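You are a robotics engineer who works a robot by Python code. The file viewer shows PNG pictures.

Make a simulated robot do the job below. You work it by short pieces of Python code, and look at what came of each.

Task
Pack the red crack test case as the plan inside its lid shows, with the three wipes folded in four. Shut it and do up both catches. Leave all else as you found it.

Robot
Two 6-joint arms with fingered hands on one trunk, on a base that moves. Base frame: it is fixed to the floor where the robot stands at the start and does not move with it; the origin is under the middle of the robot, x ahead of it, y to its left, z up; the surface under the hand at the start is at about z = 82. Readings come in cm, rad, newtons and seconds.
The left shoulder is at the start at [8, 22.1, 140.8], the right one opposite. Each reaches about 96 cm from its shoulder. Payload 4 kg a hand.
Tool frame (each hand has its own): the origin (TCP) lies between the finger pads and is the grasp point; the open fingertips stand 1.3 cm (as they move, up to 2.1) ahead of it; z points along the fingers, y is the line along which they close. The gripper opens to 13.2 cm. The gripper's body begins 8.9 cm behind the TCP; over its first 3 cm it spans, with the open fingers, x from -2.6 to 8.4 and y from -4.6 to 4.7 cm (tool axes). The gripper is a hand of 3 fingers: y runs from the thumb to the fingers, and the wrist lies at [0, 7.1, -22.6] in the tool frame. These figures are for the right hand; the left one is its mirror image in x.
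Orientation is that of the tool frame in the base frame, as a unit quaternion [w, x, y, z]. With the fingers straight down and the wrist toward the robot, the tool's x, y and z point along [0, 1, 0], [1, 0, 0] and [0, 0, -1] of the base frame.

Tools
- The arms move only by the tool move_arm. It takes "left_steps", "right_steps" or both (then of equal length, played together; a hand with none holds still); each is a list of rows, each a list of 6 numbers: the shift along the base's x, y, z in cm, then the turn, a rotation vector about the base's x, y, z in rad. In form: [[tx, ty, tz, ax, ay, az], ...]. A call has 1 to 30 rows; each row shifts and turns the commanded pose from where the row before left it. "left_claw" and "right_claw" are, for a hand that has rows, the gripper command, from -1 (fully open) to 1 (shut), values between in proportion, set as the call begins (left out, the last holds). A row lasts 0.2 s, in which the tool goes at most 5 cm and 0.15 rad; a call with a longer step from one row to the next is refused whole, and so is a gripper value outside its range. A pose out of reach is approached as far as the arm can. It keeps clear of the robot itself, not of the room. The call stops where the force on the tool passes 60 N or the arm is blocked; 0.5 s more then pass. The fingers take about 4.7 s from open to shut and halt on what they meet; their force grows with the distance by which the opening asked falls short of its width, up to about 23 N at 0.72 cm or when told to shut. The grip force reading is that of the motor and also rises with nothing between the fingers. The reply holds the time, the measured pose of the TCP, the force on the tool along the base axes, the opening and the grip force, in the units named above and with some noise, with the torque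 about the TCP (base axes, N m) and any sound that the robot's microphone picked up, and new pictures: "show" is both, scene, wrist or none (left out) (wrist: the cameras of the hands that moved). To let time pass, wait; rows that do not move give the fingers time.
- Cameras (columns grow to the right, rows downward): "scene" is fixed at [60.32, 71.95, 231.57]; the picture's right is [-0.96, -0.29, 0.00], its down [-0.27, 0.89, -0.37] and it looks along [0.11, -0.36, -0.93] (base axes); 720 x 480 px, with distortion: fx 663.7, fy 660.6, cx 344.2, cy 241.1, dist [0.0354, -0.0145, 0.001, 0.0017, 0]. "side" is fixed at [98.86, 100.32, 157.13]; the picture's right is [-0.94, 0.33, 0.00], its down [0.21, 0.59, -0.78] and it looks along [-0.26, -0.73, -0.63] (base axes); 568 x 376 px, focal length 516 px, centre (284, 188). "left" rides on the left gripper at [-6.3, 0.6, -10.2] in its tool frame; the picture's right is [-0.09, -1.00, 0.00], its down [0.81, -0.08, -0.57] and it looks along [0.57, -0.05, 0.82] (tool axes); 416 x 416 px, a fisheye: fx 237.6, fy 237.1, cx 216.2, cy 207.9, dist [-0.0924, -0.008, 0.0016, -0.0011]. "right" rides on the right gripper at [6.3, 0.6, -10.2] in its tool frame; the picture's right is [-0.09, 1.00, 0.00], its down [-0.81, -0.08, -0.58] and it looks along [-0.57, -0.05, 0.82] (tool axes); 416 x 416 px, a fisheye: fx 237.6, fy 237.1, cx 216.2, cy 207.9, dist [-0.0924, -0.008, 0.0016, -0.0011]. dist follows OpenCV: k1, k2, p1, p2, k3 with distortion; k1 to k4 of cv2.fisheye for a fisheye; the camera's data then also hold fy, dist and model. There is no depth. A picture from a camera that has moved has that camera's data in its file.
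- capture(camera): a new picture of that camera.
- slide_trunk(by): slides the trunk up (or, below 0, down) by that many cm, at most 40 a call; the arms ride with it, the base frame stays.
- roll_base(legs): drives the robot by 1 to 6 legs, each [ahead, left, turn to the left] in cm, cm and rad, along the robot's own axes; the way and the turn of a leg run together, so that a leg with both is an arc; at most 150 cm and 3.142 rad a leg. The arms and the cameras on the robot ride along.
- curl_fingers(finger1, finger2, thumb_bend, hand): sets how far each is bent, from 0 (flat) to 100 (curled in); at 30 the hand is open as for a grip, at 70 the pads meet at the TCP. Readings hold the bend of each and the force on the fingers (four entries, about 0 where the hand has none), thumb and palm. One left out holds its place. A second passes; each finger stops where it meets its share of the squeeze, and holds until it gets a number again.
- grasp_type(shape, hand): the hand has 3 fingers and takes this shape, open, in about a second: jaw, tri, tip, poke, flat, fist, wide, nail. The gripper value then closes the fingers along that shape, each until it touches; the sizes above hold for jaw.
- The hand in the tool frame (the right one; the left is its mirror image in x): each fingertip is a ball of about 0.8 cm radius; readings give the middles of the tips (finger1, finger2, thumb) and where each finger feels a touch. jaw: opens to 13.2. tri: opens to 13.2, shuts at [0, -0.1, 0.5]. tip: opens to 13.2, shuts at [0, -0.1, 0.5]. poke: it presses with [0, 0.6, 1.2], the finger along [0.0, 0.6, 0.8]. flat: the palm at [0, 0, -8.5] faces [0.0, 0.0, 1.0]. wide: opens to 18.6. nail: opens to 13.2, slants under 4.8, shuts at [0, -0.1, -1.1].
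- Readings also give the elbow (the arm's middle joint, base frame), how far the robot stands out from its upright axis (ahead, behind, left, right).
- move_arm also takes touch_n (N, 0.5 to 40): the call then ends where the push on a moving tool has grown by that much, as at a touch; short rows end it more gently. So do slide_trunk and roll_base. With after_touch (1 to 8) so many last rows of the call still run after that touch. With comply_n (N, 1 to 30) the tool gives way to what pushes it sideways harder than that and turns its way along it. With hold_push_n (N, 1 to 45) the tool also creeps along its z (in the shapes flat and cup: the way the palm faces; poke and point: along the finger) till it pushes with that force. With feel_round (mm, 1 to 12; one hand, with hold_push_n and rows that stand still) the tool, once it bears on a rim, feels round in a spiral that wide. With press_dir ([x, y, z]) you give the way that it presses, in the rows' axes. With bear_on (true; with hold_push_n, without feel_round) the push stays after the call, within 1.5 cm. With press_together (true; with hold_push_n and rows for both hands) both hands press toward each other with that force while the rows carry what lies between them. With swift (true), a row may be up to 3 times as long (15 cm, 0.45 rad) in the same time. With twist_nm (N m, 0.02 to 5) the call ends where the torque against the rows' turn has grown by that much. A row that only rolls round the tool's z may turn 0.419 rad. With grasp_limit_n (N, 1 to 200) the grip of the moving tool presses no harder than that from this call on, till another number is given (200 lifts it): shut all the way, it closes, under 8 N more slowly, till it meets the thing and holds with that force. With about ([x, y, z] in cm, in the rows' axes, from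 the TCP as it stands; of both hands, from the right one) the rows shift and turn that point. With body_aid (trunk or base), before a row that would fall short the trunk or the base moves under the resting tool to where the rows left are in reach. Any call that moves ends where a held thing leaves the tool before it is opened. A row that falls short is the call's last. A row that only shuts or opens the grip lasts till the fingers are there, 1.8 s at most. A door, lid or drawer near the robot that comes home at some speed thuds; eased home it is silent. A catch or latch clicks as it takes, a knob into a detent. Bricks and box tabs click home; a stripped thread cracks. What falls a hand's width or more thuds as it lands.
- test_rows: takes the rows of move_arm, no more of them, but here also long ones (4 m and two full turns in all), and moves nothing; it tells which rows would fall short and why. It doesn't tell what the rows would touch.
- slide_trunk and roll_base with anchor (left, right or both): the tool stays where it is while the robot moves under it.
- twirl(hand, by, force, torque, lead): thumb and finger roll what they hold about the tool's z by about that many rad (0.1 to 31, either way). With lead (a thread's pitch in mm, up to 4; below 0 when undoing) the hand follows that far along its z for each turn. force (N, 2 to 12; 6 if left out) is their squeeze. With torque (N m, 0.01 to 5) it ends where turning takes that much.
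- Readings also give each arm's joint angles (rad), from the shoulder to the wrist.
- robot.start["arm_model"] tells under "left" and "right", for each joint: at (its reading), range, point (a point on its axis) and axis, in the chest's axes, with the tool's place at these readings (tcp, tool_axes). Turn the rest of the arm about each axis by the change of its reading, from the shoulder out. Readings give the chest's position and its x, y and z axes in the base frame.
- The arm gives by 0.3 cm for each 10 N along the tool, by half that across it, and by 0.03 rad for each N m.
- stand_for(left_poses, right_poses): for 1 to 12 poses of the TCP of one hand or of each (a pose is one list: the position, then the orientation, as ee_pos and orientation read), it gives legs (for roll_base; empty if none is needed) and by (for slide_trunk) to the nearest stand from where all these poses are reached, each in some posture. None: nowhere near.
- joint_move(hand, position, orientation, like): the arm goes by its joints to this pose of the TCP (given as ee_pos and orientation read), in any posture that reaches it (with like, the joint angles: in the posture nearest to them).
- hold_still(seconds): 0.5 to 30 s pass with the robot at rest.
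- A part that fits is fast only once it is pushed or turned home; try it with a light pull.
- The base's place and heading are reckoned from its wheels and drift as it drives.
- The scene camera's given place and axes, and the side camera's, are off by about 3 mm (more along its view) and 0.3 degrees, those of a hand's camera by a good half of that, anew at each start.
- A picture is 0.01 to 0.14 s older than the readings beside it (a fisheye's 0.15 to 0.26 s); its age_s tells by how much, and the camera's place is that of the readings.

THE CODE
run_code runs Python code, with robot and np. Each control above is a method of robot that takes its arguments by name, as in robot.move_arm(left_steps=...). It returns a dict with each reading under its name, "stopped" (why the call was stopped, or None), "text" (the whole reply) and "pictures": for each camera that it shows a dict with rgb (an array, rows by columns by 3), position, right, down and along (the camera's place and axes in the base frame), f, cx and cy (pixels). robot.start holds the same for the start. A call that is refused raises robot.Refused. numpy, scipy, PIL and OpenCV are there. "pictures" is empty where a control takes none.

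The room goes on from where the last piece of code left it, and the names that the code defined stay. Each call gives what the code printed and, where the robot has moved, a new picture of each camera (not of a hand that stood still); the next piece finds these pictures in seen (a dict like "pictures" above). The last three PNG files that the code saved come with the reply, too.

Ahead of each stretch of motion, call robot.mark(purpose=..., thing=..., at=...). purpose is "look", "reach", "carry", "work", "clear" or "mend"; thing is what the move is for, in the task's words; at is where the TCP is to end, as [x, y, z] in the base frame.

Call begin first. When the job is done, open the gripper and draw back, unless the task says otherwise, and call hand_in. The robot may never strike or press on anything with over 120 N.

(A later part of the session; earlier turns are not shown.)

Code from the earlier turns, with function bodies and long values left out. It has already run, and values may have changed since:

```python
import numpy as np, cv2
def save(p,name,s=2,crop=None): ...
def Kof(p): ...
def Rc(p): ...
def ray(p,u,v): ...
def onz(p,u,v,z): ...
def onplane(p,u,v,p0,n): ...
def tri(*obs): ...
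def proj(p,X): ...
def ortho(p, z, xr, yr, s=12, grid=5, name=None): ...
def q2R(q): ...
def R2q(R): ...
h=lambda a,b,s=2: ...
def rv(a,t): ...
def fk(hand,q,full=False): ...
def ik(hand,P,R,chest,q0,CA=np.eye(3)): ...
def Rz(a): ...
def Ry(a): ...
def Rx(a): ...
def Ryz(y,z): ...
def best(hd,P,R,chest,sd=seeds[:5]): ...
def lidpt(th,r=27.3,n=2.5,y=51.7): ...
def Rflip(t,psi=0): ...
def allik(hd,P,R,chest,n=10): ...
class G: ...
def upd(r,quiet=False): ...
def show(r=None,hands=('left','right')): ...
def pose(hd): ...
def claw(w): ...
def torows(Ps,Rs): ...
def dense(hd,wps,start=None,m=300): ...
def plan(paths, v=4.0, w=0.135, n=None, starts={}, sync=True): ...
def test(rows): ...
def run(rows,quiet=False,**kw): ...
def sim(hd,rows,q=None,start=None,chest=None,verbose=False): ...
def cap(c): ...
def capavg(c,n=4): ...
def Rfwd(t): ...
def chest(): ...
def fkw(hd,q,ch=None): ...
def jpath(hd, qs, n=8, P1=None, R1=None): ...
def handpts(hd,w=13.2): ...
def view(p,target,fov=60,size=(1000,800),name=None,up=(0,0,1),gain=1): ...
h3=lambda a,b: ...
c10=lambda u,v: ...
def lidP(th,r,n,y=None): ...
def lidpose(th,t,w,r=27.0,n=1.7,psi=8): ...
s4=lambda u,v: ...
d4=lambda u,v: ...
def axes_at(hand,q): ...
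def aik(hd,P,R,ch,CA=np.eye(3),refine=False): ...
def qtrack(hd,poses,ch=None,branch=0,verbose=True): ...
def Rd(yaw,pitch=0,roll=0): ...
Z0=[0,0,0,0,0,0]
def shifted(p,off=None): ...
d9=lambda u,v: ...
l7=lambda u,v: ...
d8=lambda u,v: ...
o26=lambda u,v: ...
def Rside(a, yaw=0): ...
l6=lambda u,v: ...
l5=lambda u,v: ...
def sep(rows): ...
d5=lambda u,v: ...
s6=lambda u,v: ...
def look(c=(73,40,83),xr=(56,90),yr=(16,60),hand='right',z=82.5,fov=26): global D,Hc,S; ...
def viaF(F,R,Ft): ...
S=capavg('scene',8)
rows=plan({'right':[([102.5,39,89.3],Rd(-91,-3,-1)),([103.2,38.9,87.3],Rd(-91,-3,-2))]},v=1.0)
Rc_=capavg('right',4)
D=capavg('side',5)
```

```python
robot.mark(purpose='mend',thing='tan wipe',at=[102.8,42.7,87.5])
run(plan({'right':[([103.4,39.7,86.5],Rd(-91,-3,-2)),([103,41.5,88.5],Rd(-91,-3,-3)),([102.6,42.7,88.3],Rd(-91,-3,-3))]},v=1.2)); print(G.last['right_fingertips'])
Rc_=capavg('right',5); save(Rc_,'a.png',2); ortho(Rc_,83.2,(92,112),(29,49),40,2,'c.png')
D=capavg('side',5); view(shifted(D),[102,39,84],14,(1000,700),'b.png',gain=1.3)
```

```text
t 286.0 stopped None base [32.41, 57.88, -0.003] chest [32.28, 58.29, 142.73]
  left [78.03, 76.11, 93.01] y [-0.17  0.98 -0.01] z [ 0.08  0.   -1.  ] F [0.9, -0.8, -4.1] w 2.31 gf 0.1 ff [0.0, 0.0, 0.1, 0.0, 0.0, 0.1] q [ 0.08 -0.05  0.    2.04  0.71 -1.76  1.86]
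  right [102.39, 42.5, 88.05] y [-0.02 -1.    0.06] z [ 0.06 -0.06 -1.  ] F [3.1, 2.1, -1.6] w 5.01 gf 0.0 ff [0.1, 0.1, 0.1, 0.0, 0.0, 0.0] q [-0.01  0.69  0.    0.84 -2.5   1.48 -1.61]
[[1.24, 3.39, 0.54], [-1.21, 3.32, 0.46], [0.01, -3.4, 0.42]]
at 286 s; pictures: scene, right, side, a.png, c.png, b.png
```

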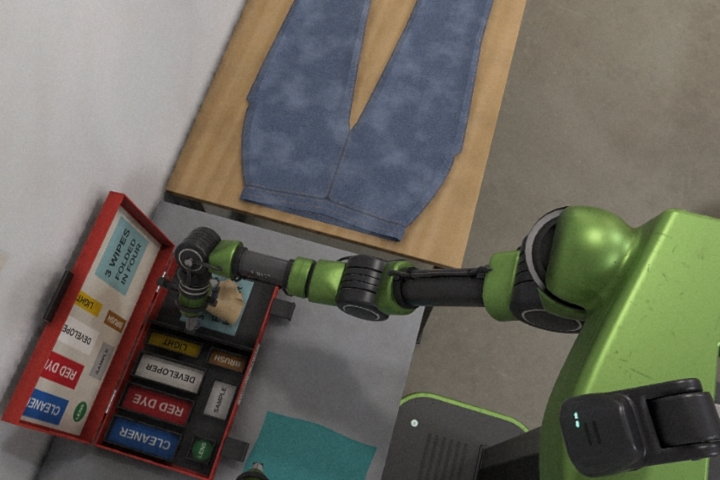

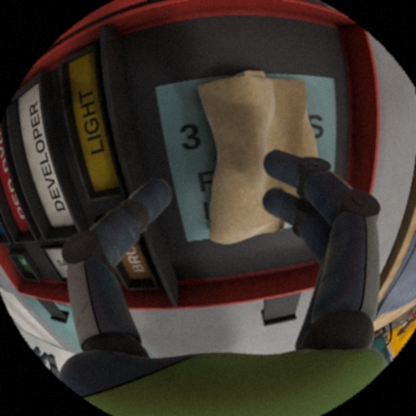

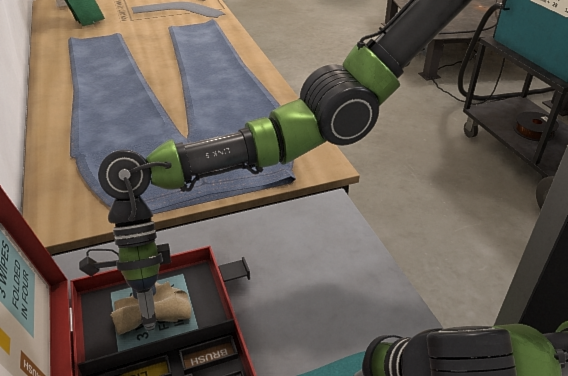

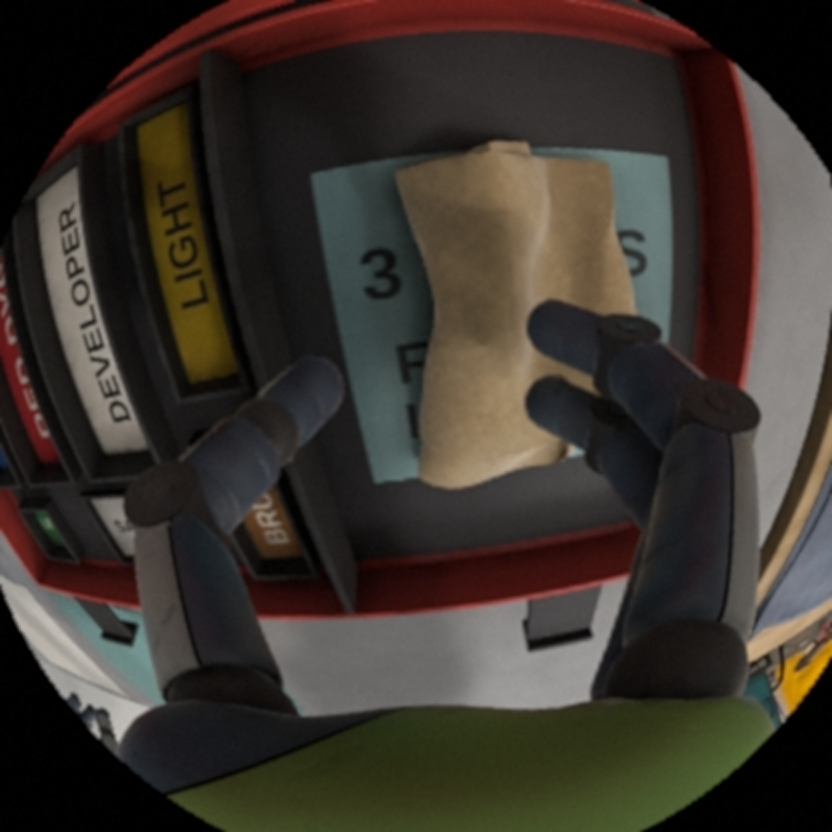

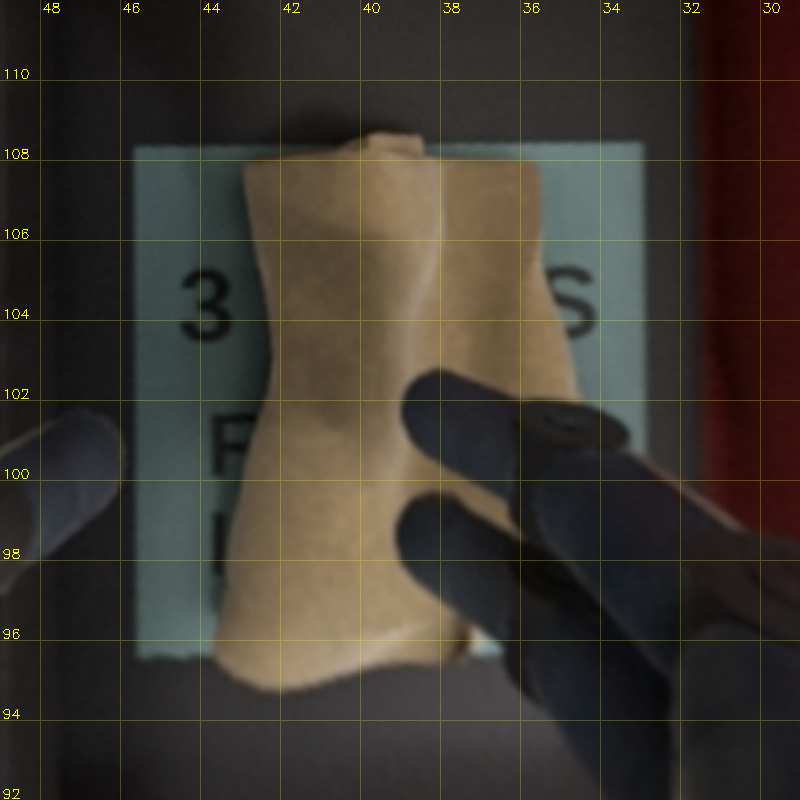

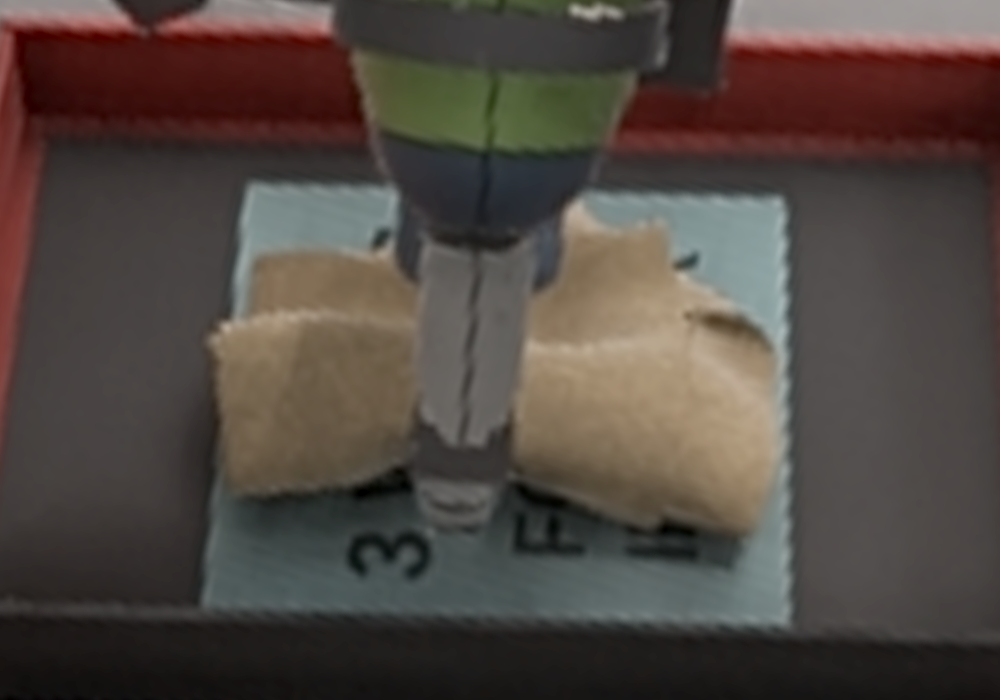

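```python
robot.mark(purpose='mend',thing='tan wipe',at=[102.0,44,94])
upd(robot.move_arm(right_steps=[Z0],right_claw=claw(2.4)),True)
run(plan({'right':[([102.0,42.2,84.3],Rd(-91,-3,-3))]},v=1.0),quiet=True)
upd(robot.move_arm(right_steps=[Z0]*4,hold_push_n=3)); print(G.last['right_fingertips'])
Rc_=capavg('right',3); save(Rc_,'a.png',2)
upd(robot.move_arm(right_steps=[Z0]*3,hold_push_n=3,right_claw=1)); print(G.last['right_fingertips'])
Rc_=capavg('right',3); save(Rc_,'c.png',2)
D=capavg('side',5); view(shifted(D),[102,39,84],14,(1000,700),'b.png',gain=1.3)
```

```text
t 290.2 stopped None base [32.41, 57.87, -0.003] chest [32.15, 58.3, 142.74]
  left [77.98, 76.11, 93.02] y [-0.17  0.98 -0.01] z [ 0.08  0.   -1.  ] F [1.2, -0.8, -3.7] w 2.31 gf 0.2 ff [0.1, 0.1, 0.0, 0.1, 0.0, 0.0] q [ 0.08 -0.05  0.    2.04  0.71 -1.76  1.86]
  right [102.04, 42.14, 83.97] y [-0.02 -1.    0.05] z [ 0.05 -0.05 -1.  ] F [1.7, 1.6, 4.8] w 2.44 gf 0.0 ff [0.0, 0.0, 0.0, 0.1, 0.0, 0.0] q [-0.    0.73  0.    0.65 -2.48  1.36 -1.71]
[[1.25, 1.94, 0.54], [-1.25, 1.96, 0.5], [0.01, -2.08, 0.41]]
t 292.4 stopped None base [32.41, 57.88, -0.003] chest [32.24, 58.28, 142.73]
  left [78.01, 76.11, 93.03] y [-0.17  0.98 -0.01] z [ 0.08  0.   -1.  ] F [0.8, -0.9, -3.9] w 2.31 gf 0.1 ff [0.1, 0.0, 0.1, 0.0, 0.1, 0.0] q [ 0.08 -0.05  0.    2.04  0.71 -1.76  1.86]
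  right [102.07, 42.17, 84.03] y [-0.02 -1.    0.05] z [ 0.06 -0.05 -1.  ] F [3.9, 1.7, 1.9] w 0.0 gf 23.0 ff [0.0, 0.1, 0.0, 0.0, 0.0, 0.0] q [-0.    0.73  0.    0.66 -2.48  1.36 -1.71]
[[1.24, 0.58, 0.53], [-1.21, 0.68, 0.51], [0.07, -0.56, 0.42]]
at 292 s; pictures: scene, right, side, a.png, c.png, b.png
```

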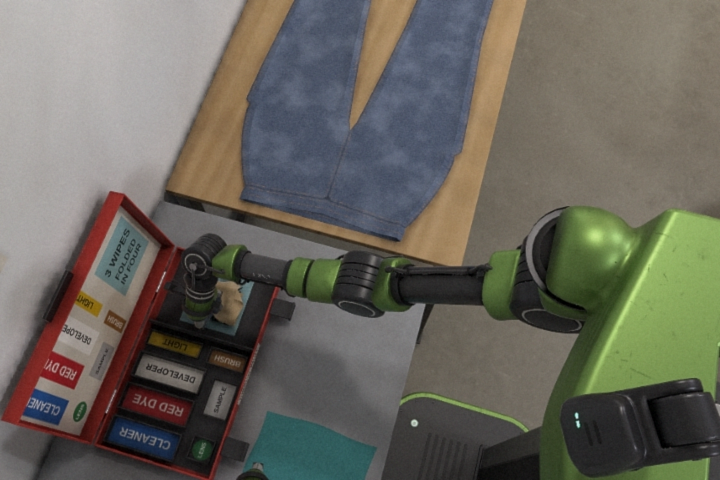

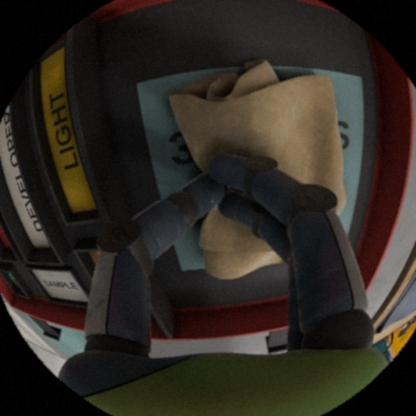

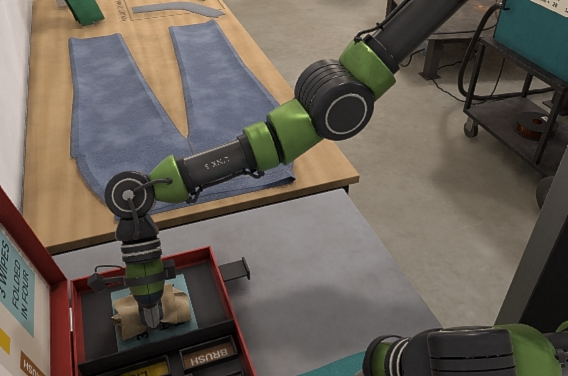

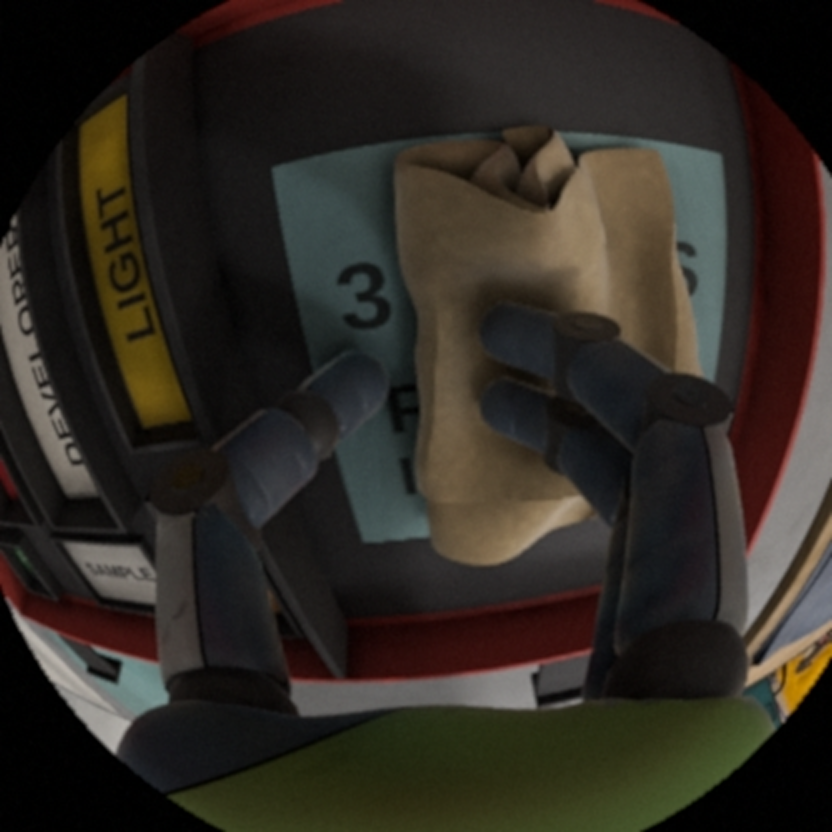

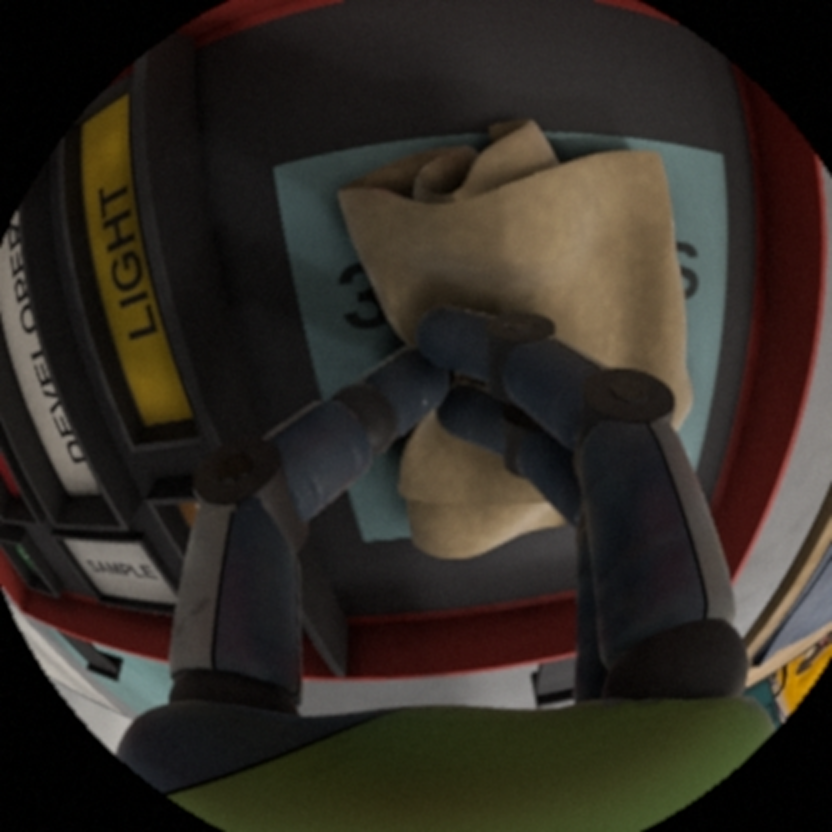

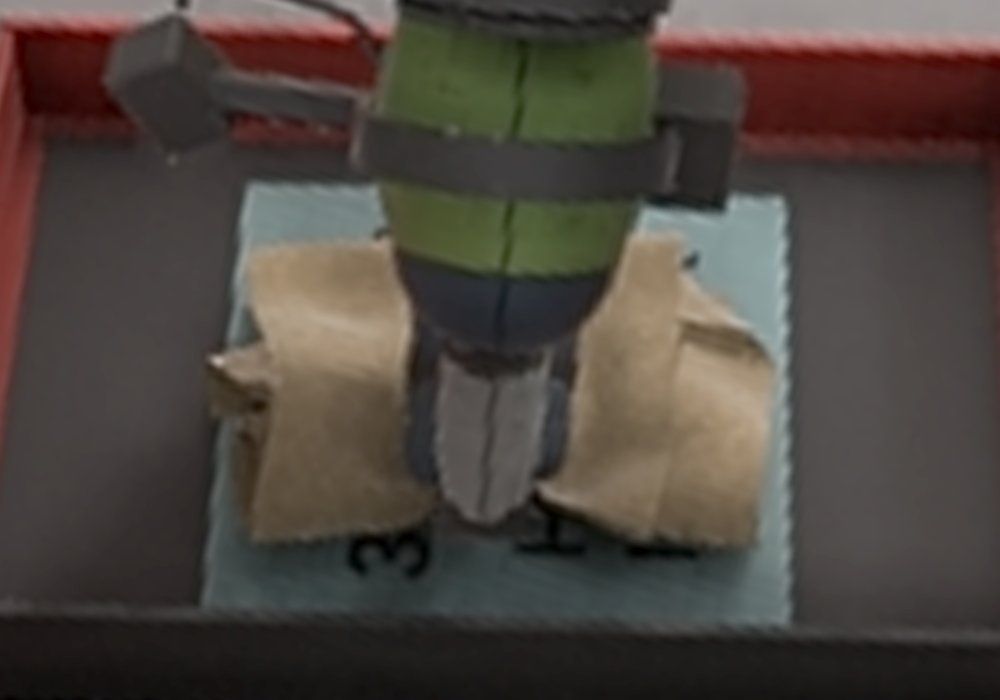

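```python
run(plan({'right':[([102.0,41.8,87],Rd(-91,-3,-2)),([102,41,91],Rd(-91,-3,0)),([102,41,95],Rd(-91,-3,0))]},v=1.5)); print(G.last['right_fingertips'])
Rc_=capavg('right',3); save(Rc_,'c.png',2)
D=capavg('side',5); view(shifted(D),[102,40,88],16,(1000,900),'b.png',gain=1.3)
```

```text
t 294.8 stopped None base [32.41, 57.88, -0.003] chest [32.28, 58.26, 142.73]
  left [78.03, 76.09, 93.01] y [-0.17  0.98 -0.01] z [ 0.08  0.   -1.  ] F [0.7, -0.9, -4.0] w 2.31 gf 0.0 ff [0.1, 0.1, 0.0, 0.0, 0.0, 0.0] q [ 0.08 -0.05  0.    2.04  0.71 -1.76  1.86]
  right [101.94, 41.0, 94.82] y [-0.01 -1.    0.  ] z [ 0.05 -0.   -1.  ] F [3.1, 2.1, -1.7] w 0.0 gf 22.6 ff [0.1, 0.0, 0.0, 0.0, 0.0, 0.0] q [ 0.04  0.67  0.    1.06 -2.44  1.67 -1.52]
[[1.15, 0.47, 0.48], [-1.21, 0.68, 0.51], [0.07, -0.56, 0.42]]
at 297 s; pictures: scene, right, side, c.png, b.png
```

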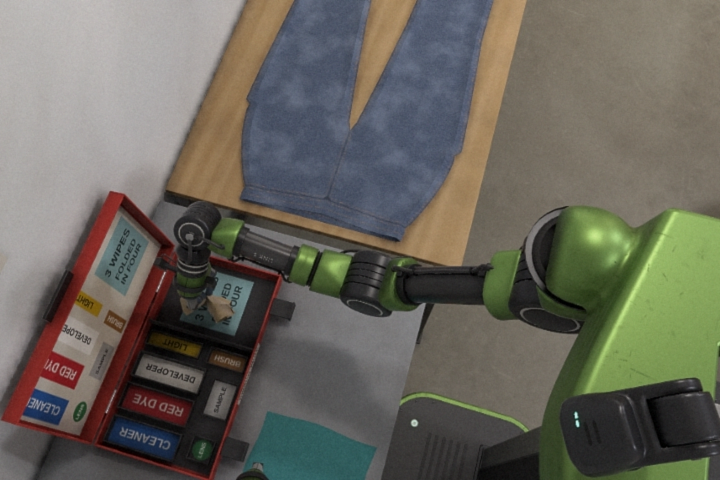

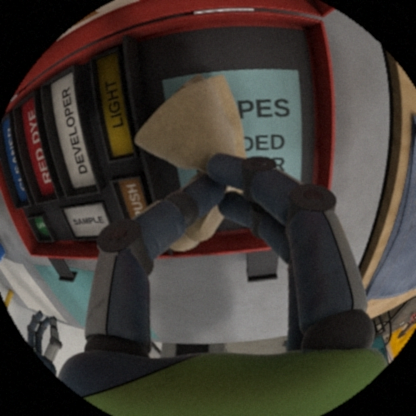

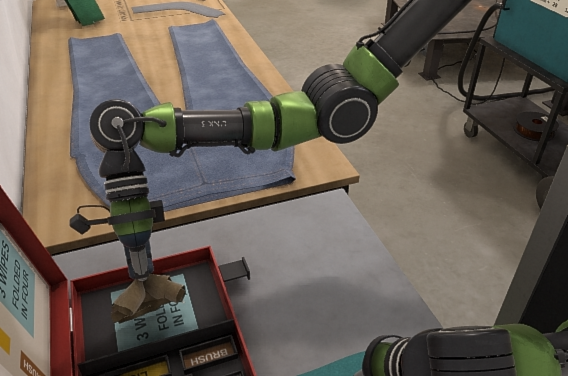

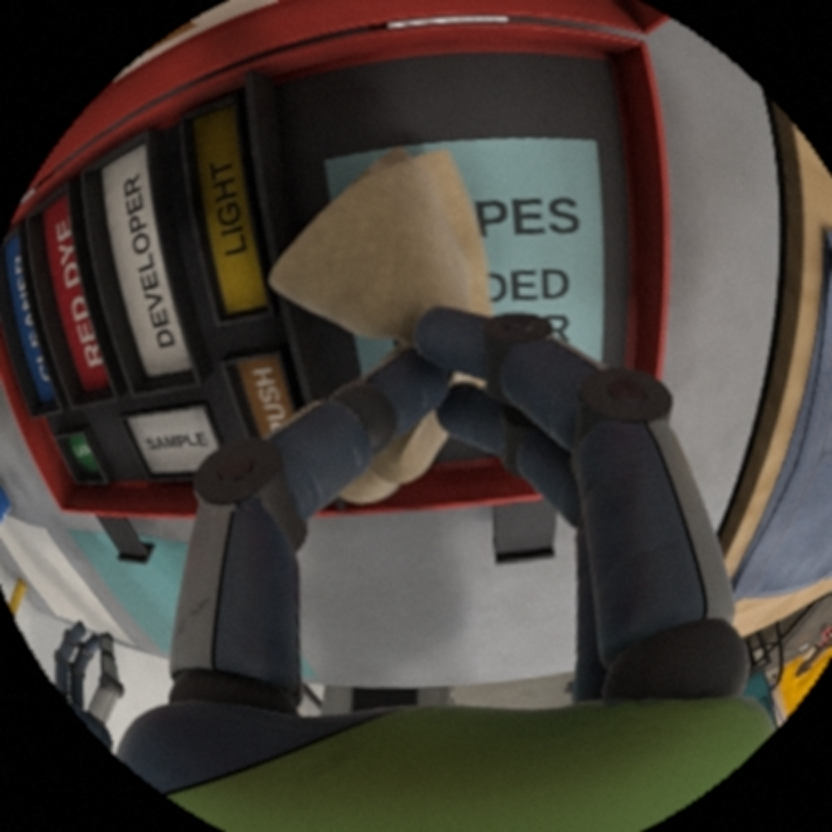

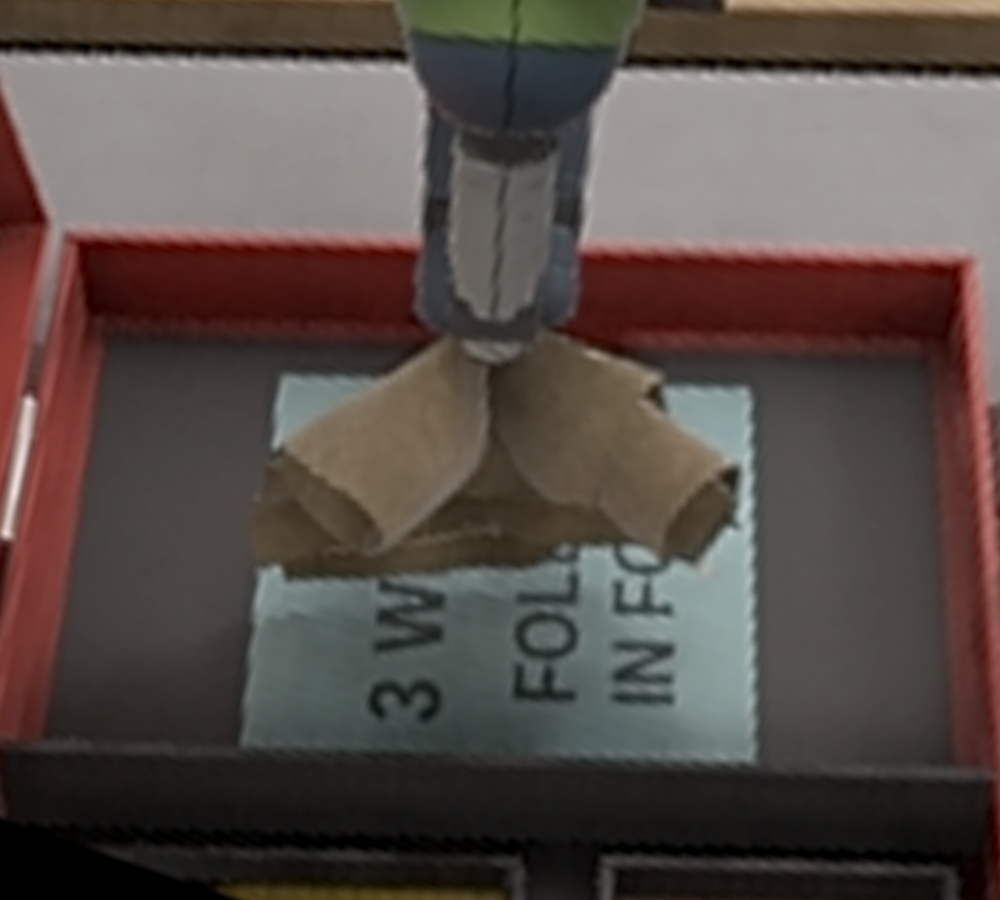

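```python
def Rt(yaw,tilt=0,pitch=0):
    # tilt>0: fingers swing toward the thumb side (hand leans to the finger side)
    R=Rd(yaw); return Ry(pitch)@rv(R[:,0],np.radians(tilt))@R
print(Rt(-115,25)[:,2], Rt(-115,25)[:,1])
rp=[([92,42,97],Rt(-100,0,-7)),([79,43,95.5],Rt(-112,0,-8)),([75.3,40.5,92.5],Rt(-115,5,-8)),([72.8,35,88.7],Rt(-115,15,-8)),([70.3,29.5,85.4],Rt(-115,25,-8))]
qs=qtrack('right',rp,branch=1)
rows=plan({'right':rp},v=2.6,w=0.1)
r=test(rows)
```

```text
[ 0.18  0.38 -0.91] [-0.38 -0.82 -0.42]
    [92 42 97] [ 0.02  0.33  0.    1.67 -2.44  1.71 -1.26] marg 0.30 (j5)
    [79.  43.  95.5] [-0.01 -0.06  0.    2.11 -2.51  1.59 -1.06] marg 0.35 (j4)
    [75.3 40.5 92.5] [ 0.13 -0.22  0.    2.14 -2.38  1.51 -1.2 ] marg 0.42 (j3)
    [72.8 35.  88.7] [ 0.46 -0.27  0.    2.01 -2.12  1.61 -1.54] marg 0.39 (j5)
    [70.3 29.5 85.4] [ 0.77 -0.21  0.    1.79 -1.96  1.83 -1.81] marg 0.17 (j5)
TEST 19 rows: every row is in reach
right fingertips at the last pose, as now bent (base frame): [[71.4, 28.9, 84.9], [69.2, 29.6, 84.5], [70.6, 30.1, 85.3]]
at 301 s; pictures: scene, side
```

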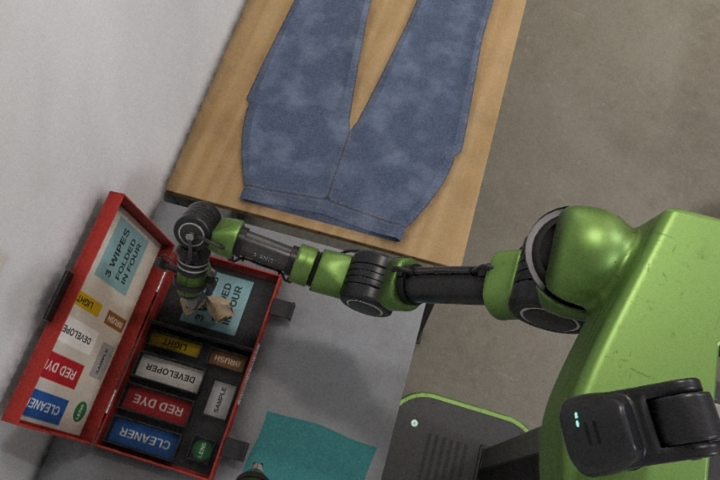

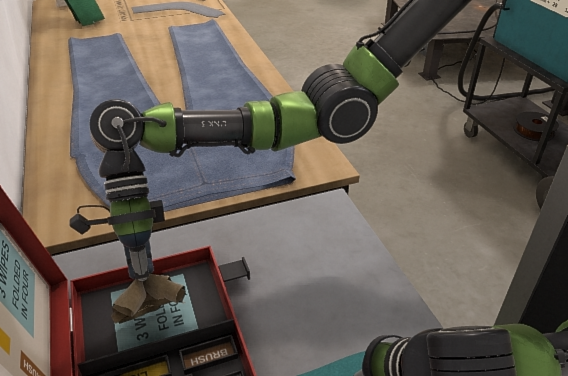

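```python
rp=[([92,42,97],Rt(-100,5,-7)),([79,42,95.5],Rt(-112,18,-9)),([75.3,39.5,91.5],Rt(-115,26,-9)),([72.8,34.5,88.2],Rt(-115,28,-9)),([70.3,29.5,85.4],Rt(-115,28,-8))]
qs=qtrack('right',rp,branch=1)
rows=plan({'right':rp},v=2.6,w=0.1)
r=test(rows)
if 'every row is in reach' in r['text']:
    robot.mark(purpose='mend',thing='tan wipe',at=[70.3,29.5,85.4])
    run(rows); print(G.last['right_fingertips'])
    Rc_=capavg('right',3); save(Rc_,'c.png',2)
    D=capavg('side',6); view(shifted(D),[73,35,84],13,(1000,800),'b.png',gain=1.3)
    S=capavg('scene',6); ortho(shifted(S),83.3,(60,86),(22,48),30,2,'a.png')
```

```text
[92 42 97] [ 0.06  0.32  0.    1.66 -2.35  1.69 -1.28] marg 0.31 (j5)
    [79.  42.  95.5] [ 0.21 -0.14  0.    2.07 -2.12  1.53 -1.3 ] marg 0.47 (j5)
    [75.3 39.5 91.5] [ 0.4  -0.26  0.    1.99 -1.93  1.55 -1.54] marg 0.46 (j5)
    [72.8 34.5 88.2] [ 0.62 -0.25  0.    1.87 -1.88  1.71 -1.71] marg 0.29 (j5)
    [70.3 29.5 85.4] [ 0.79 -0.2   0.    1.75 -1.91  1.86 -1.82] marg 0.15 (j5)
TEST 19 rows: every row is in reach
right fingertips at the last pose, as now bent (base frame): [[71.4, 28.9, 84.9], [69.2, 29.7, 84.4], [70.6, 30.1, 85.3]]
t 307.5 stopped None base [32.41, 57.88, -0.003] chest [32.09, 58.22, 142.73]
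  left [78.03, 76.07, 93.02] y [-0.17  0.98 -0.01] z [ 0.08  0.   -1.  ] F [0.9, -0.6, -4.2] w 2.31 gf 0.0 ff [0.0, 0.0, 0.1, 0.0, 0.0, 0.0] q [ 0.08 -0.04  0.    2.03  0.71 -1.76  1.86]
  right [70.23, 29.51, 85.37] y [-0.31 -0.8  -0.52] z [ 0.32  0.42 -0.85] F [1.2, 2.3, 0.1] w 0.0 gf 23.6 ff [0.0, 0.0, 0.0, 0.0, 0.0, 0.0] q [ 0.81 -0.2   0.    1.76 -1.92  1.87 -1.83]
[[1.13, 0.25, 0.45], [-1.21, 0.68, 0.51], [0.01, -0.45, 0.34]]
at 309 s; pictures: scene, right, side, c.png, b.png, a.png
```

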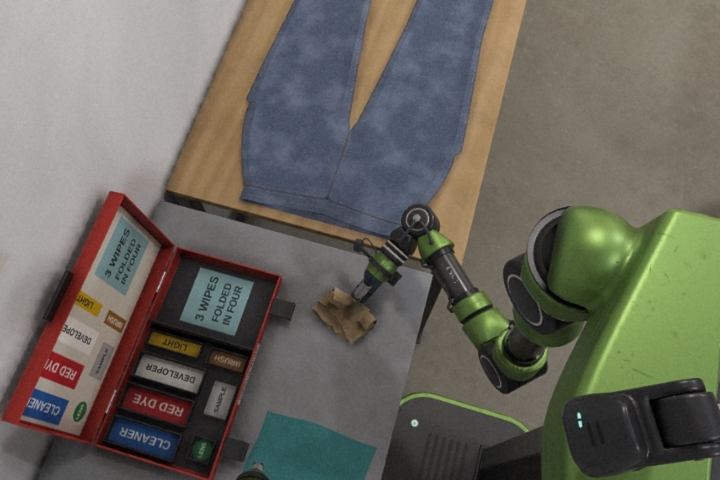

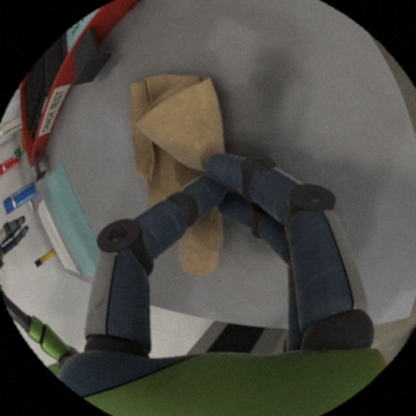

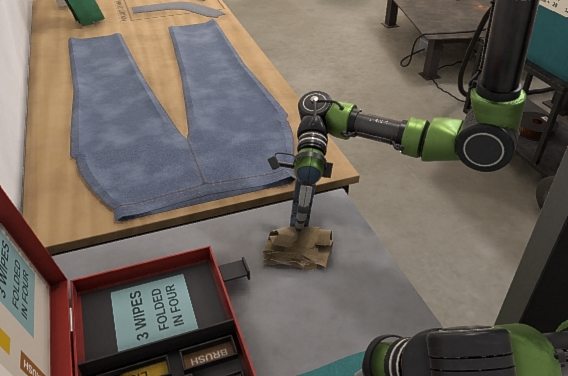

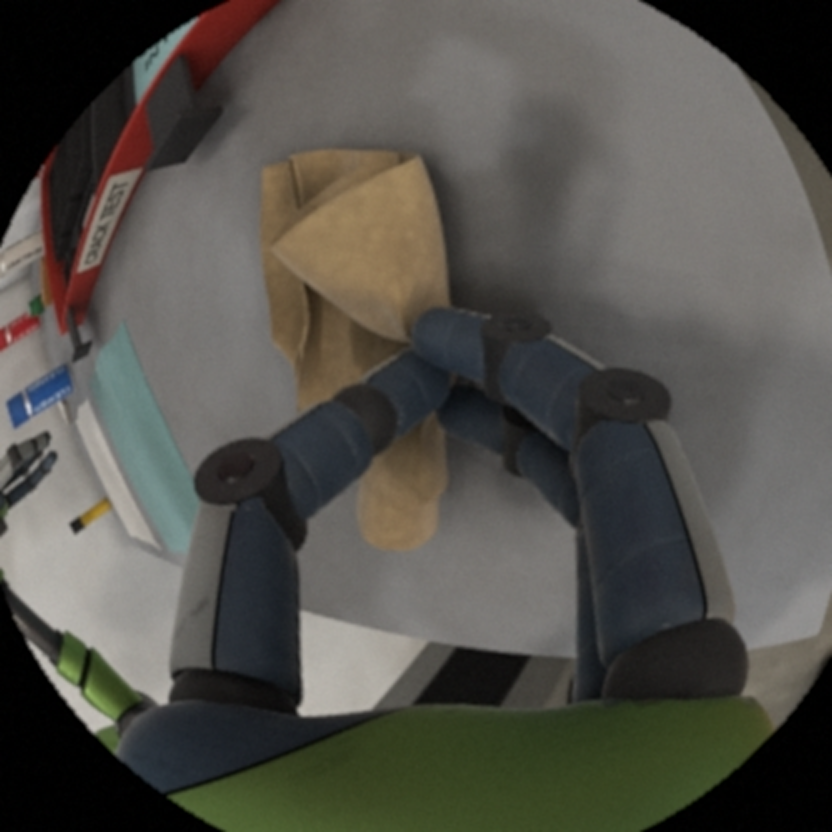

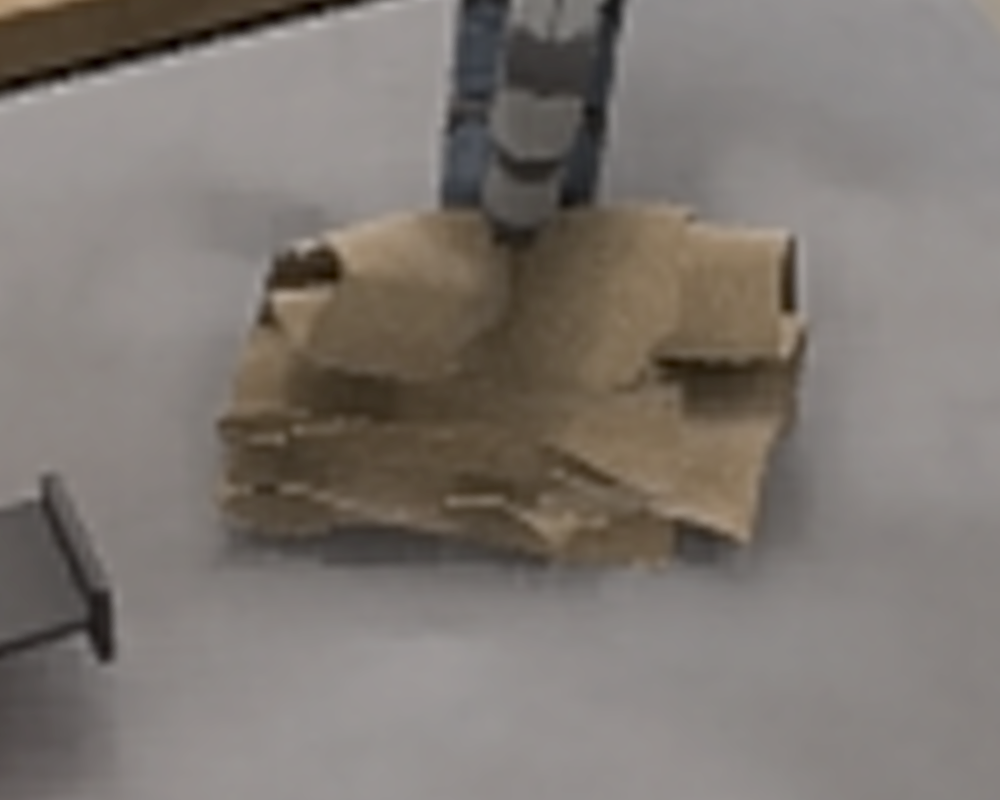

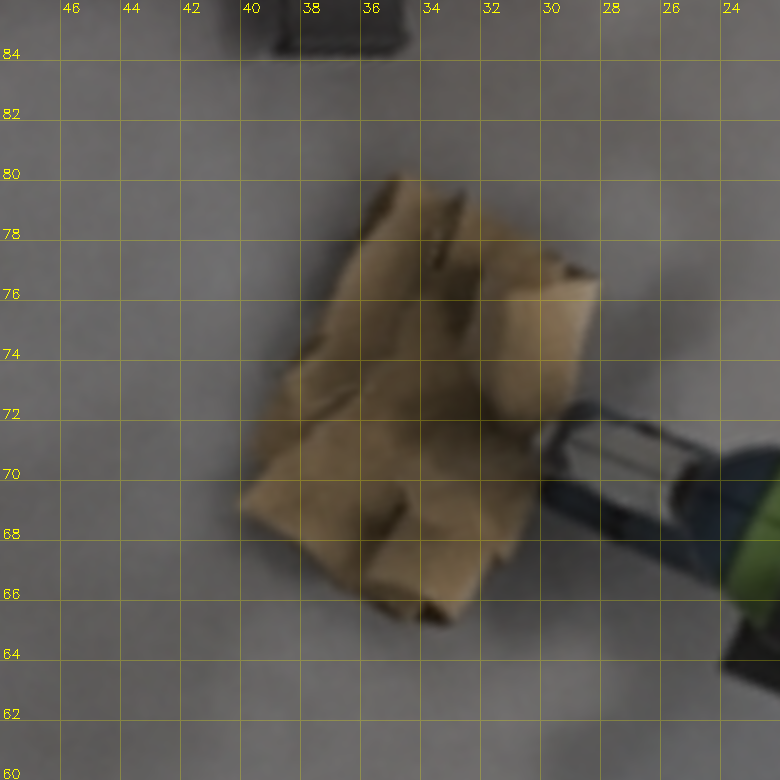

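```python
u=np.array([0.42,0.91,0]); v=np.array([0.91,-0.42,0])
robot.mark(purpose='mend',thing='tan wipe',at=[76,40,89])
run(plan({'right':[([70.2,29.2,84.4],Rt(-115,26,-7))]},v=0.8),quiet=True)
upd(robot.move_arm(right_steps=[Z0],right_claw=claw(2.0)),True)
rp=[([68.8,26.3,86.5],Rt(-118,24,-8)),([68.5,17,93],Rd(-145,-10,15)),([69,9,96],Rd(-160,-12,12))]
lp=[([78,70,93],Rd(95,-4,-3)),([77.5,54,92],Rd(80,-2,-10)),([76.5,41,89.5],Rt(65,20))]
qtrack('right',rp,branch=1); qtrack('left',lp)
rows=plan({'right':rp,'left':lp},v=3.5); print(sep(rows))
r=test(rows)
print(Rt(65,20)[:,2])
```

```text
[68.8 26.3 86.5] [ 0.87 -0.2   0.    1.82 -1.96  1.9  -1.79] marg 0.11 (j5)
    [68.5 17.  93. ] [ 0.97 -0.08  0.    1.98 -2.11  1.81 -1.2 ] marg 0.19 (j5)
    [69  9 96] [ 1.07  0.04  0.    1.94 -2.15  1.75 -1.04] marg 0.26 (j5)
    [78 70 93] [-0.05 -0.02  0.    1.98  0.75 -1.72  1.9 ] marg 0.29 (j5)
    [77.5 54.  92. ] [-0.38  0.1   0.    1.79  0.83 -1.58  1.9 ] marg 0.43 (j5)
    [76.5 41.  89.5] [-0.54  0.33  0.    1.34  1.04 -1.53  1.71] marg 0.48 (j5)
[47.33 45.71 44.23 42.91 41.72 40.61 39.54 38.47 37.34 36.22 35.12 34.07 33.5 ]
TEST 13 rows: every row is in reach
left fingertips at the last pose, as now bent (base frame): [[78.3, 42.0, 88.3], [76.1, 43.0, 88.3], [75.6, 39.0, 89.8]]
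right fingertips at the last pose, as now bent (base frame): [[67.8, 7.4, 94.9], [67.0, 9.7, 95.2], [70.9, 9.6, 96.1]]
[-0.14 -0.31 -0.94]
at 312 s; pictures: scene, right, side
```

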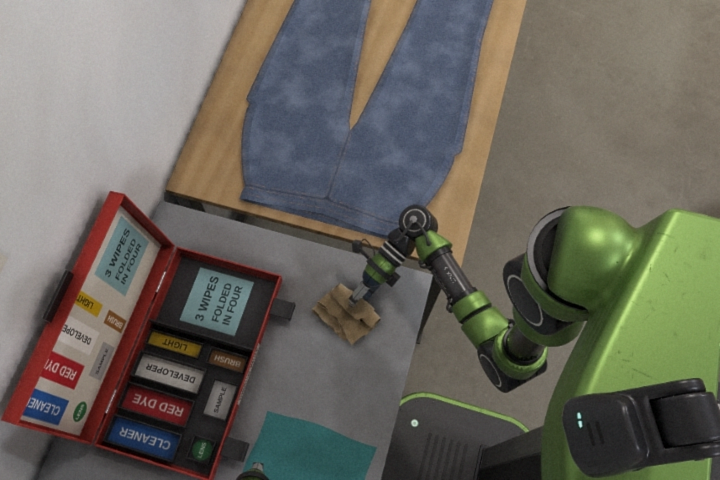

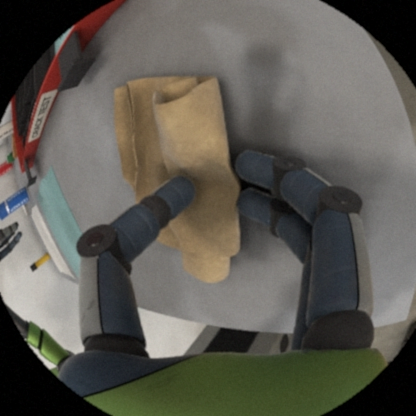

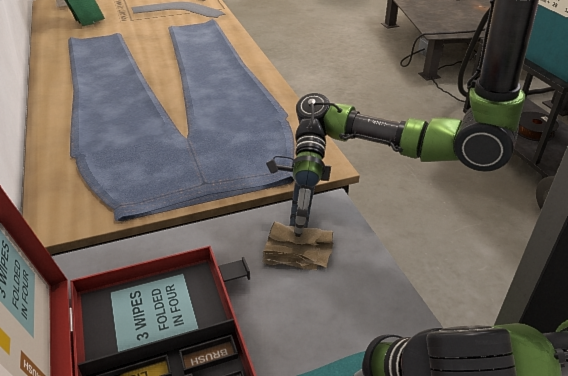

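```python
Rc_=capavg('right',5); save(Rc_,'c.png',2)
D=capavg('side',6); vd=view(shifted(D),[73,34,84],13,(1000,800),'b.png',gain=1.3)
S=capavg('scene',6); ortho(shifted(S),83.6,(60,86),(22,48),30,2,'a.png')
```

```text
at 312 s; pictures: c.png, b.png, a.png
```

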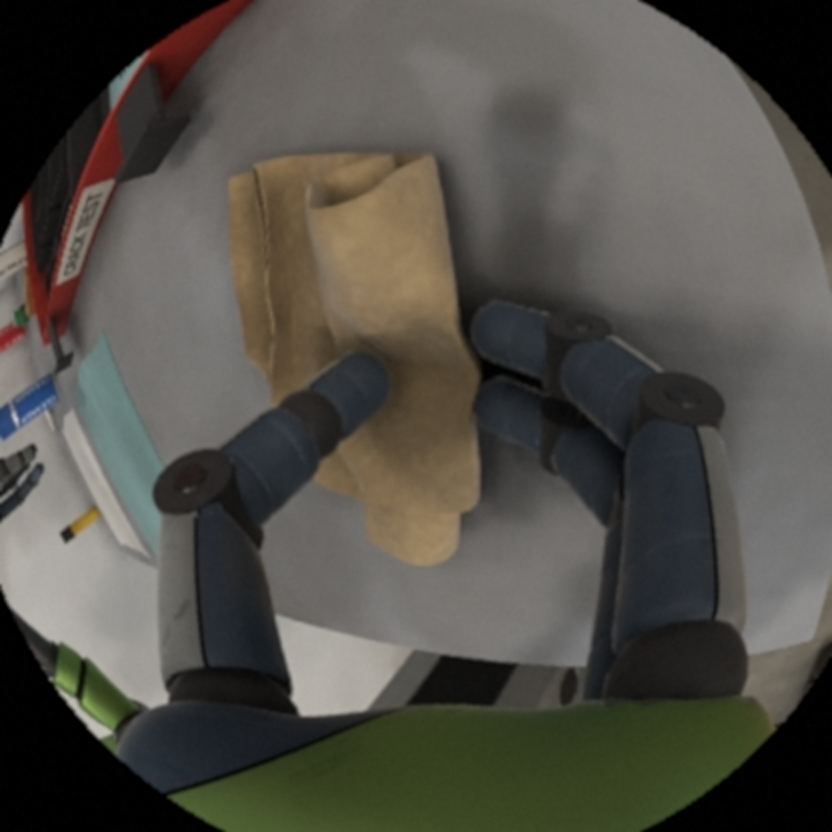

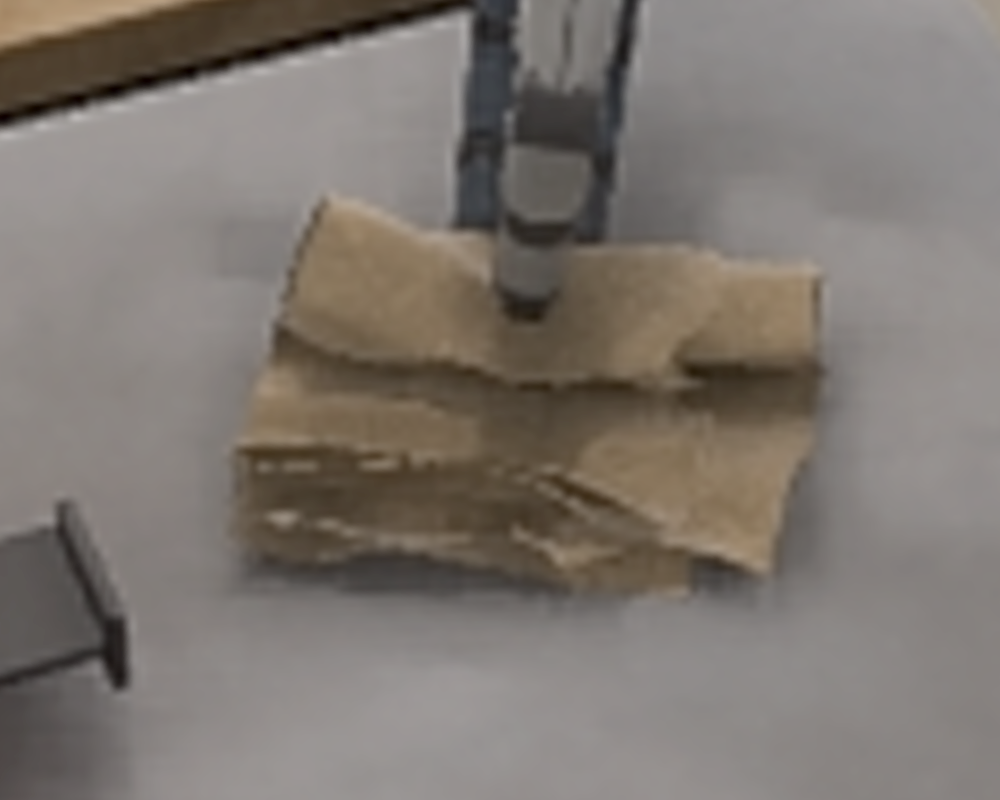

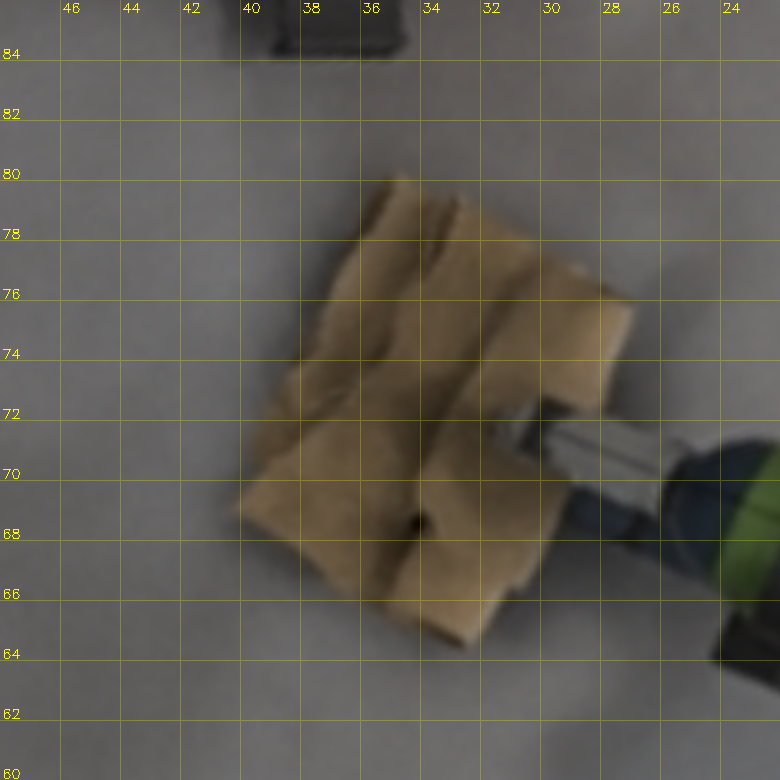

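```python
def at_tip(T,R,tip): return (np.array(T,float)-R@np.array(tip,float),R)
F0=np.array([69.7,27.7,83.15])+1.3*v
robot.mark(purpose='mend',thing='tan wipe',at=[70,28,84.5])
w=5.0; fy=w/2+.85
run(plan({'right':[at_tip(F0+[0,0,0.8],Rt(-115,24,-3),[0,fy,.5])]},v=0.45,n=6),quiet=True,right_claw=claw(w))
run(plan({'right':[at_tip(F0,Rt(-115,2,0),[0,fy,.5])]},v=0.8,w=0.08))
P,R_=pose('right'); print((P+np.array(G.last['right_fingertips'])@R_.T).round(2))
Rc_=capavg('right',3); save(Rc_,'a.png',2)
w2=2.2
run(plan({'right':[at_tip(F0,Rt(-115,5,0),[0,w2/2+.85,.5])]},n=5),right_claw=claw(w2))
P,R_=pose('right'); print((P+np.array(G.last['right_fingertips'])@R_.T).round(2))
Rc_=capavg('right',3); save(Rc_,'c.png',2)
D=capavg('side',6); vd=view(shifted(D),[73,33,84],13,(1000,800),'b.png',gain=1.3)
```

```text
t 315.7 stopped None base [32.41, 57.88, -0.003] chest [32.11, 58.25, 142.73]
  left [78.03, 76.08, 93.01] y [-0.17  0.98 -0.01] z [ 0.08  0.   -1.  ] F [1.1, -0.3, -4.1] w 2.31 gf 0.1 ff [0.0, 0.0, 0.0, 0.1, 0.1, 0.0] q [ 0.08 -0.04  0.    2.03  0.71 -1.76  1.86]
  right [72.29, 30.1, 83.76] y [-0.42 -0.91 -0.03] z [ 0.01  0.03 -1.  ] F [2.2, 1.3, -1.0] w 4.91 gf 0.0 ff [0.1, 0.1, 0.0, 0.0, 0.0, 0.0] q [ 0.42 -0.17  0.    1.88 -2.41  1.67 -1.47]
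[[72.   26.69 83.16]
 [69.87 27.67 83.08]
 [73.74 33.12 83.53]]
t 317.2 stopped None base [32.41, 57.88, -0.003] chest [32.1, 58.25, 142.73]
  left [78.03, 76.08, 93.02] y [-0.17  0.98 -0.01] z [ 0.08  0.   -1.  ] F [1.2, -0.3, -4.2] w 2.31 gf 0.0 ff [0.1, 0.0, 0.1, 0.1, 0.1, 0.0] q [ 0.08 -0.04  0.    2.03  0.71 -1.76  1.86]
  right [71.68, 28.99, 83.82] y [-0.42 -0.9  -0.08] z [ 0.04  0.08 -1.  ] F [2.7, 1.7, -0.6] w 1.32 gf 1.8 ff [0.1, 0.0, 0.1, 0.1, 0.0, 0.1] q [ 0.5  -0.17  0.    1.87 -2.35  1.7  -1.52]
[[72.13 27.28 83.3 ]
 [70.12 28.43 83.25]
 [72.17 30.09 83.63]]
at 317 s; pictures: scene, right, side, a.png, c.png, b.png
```

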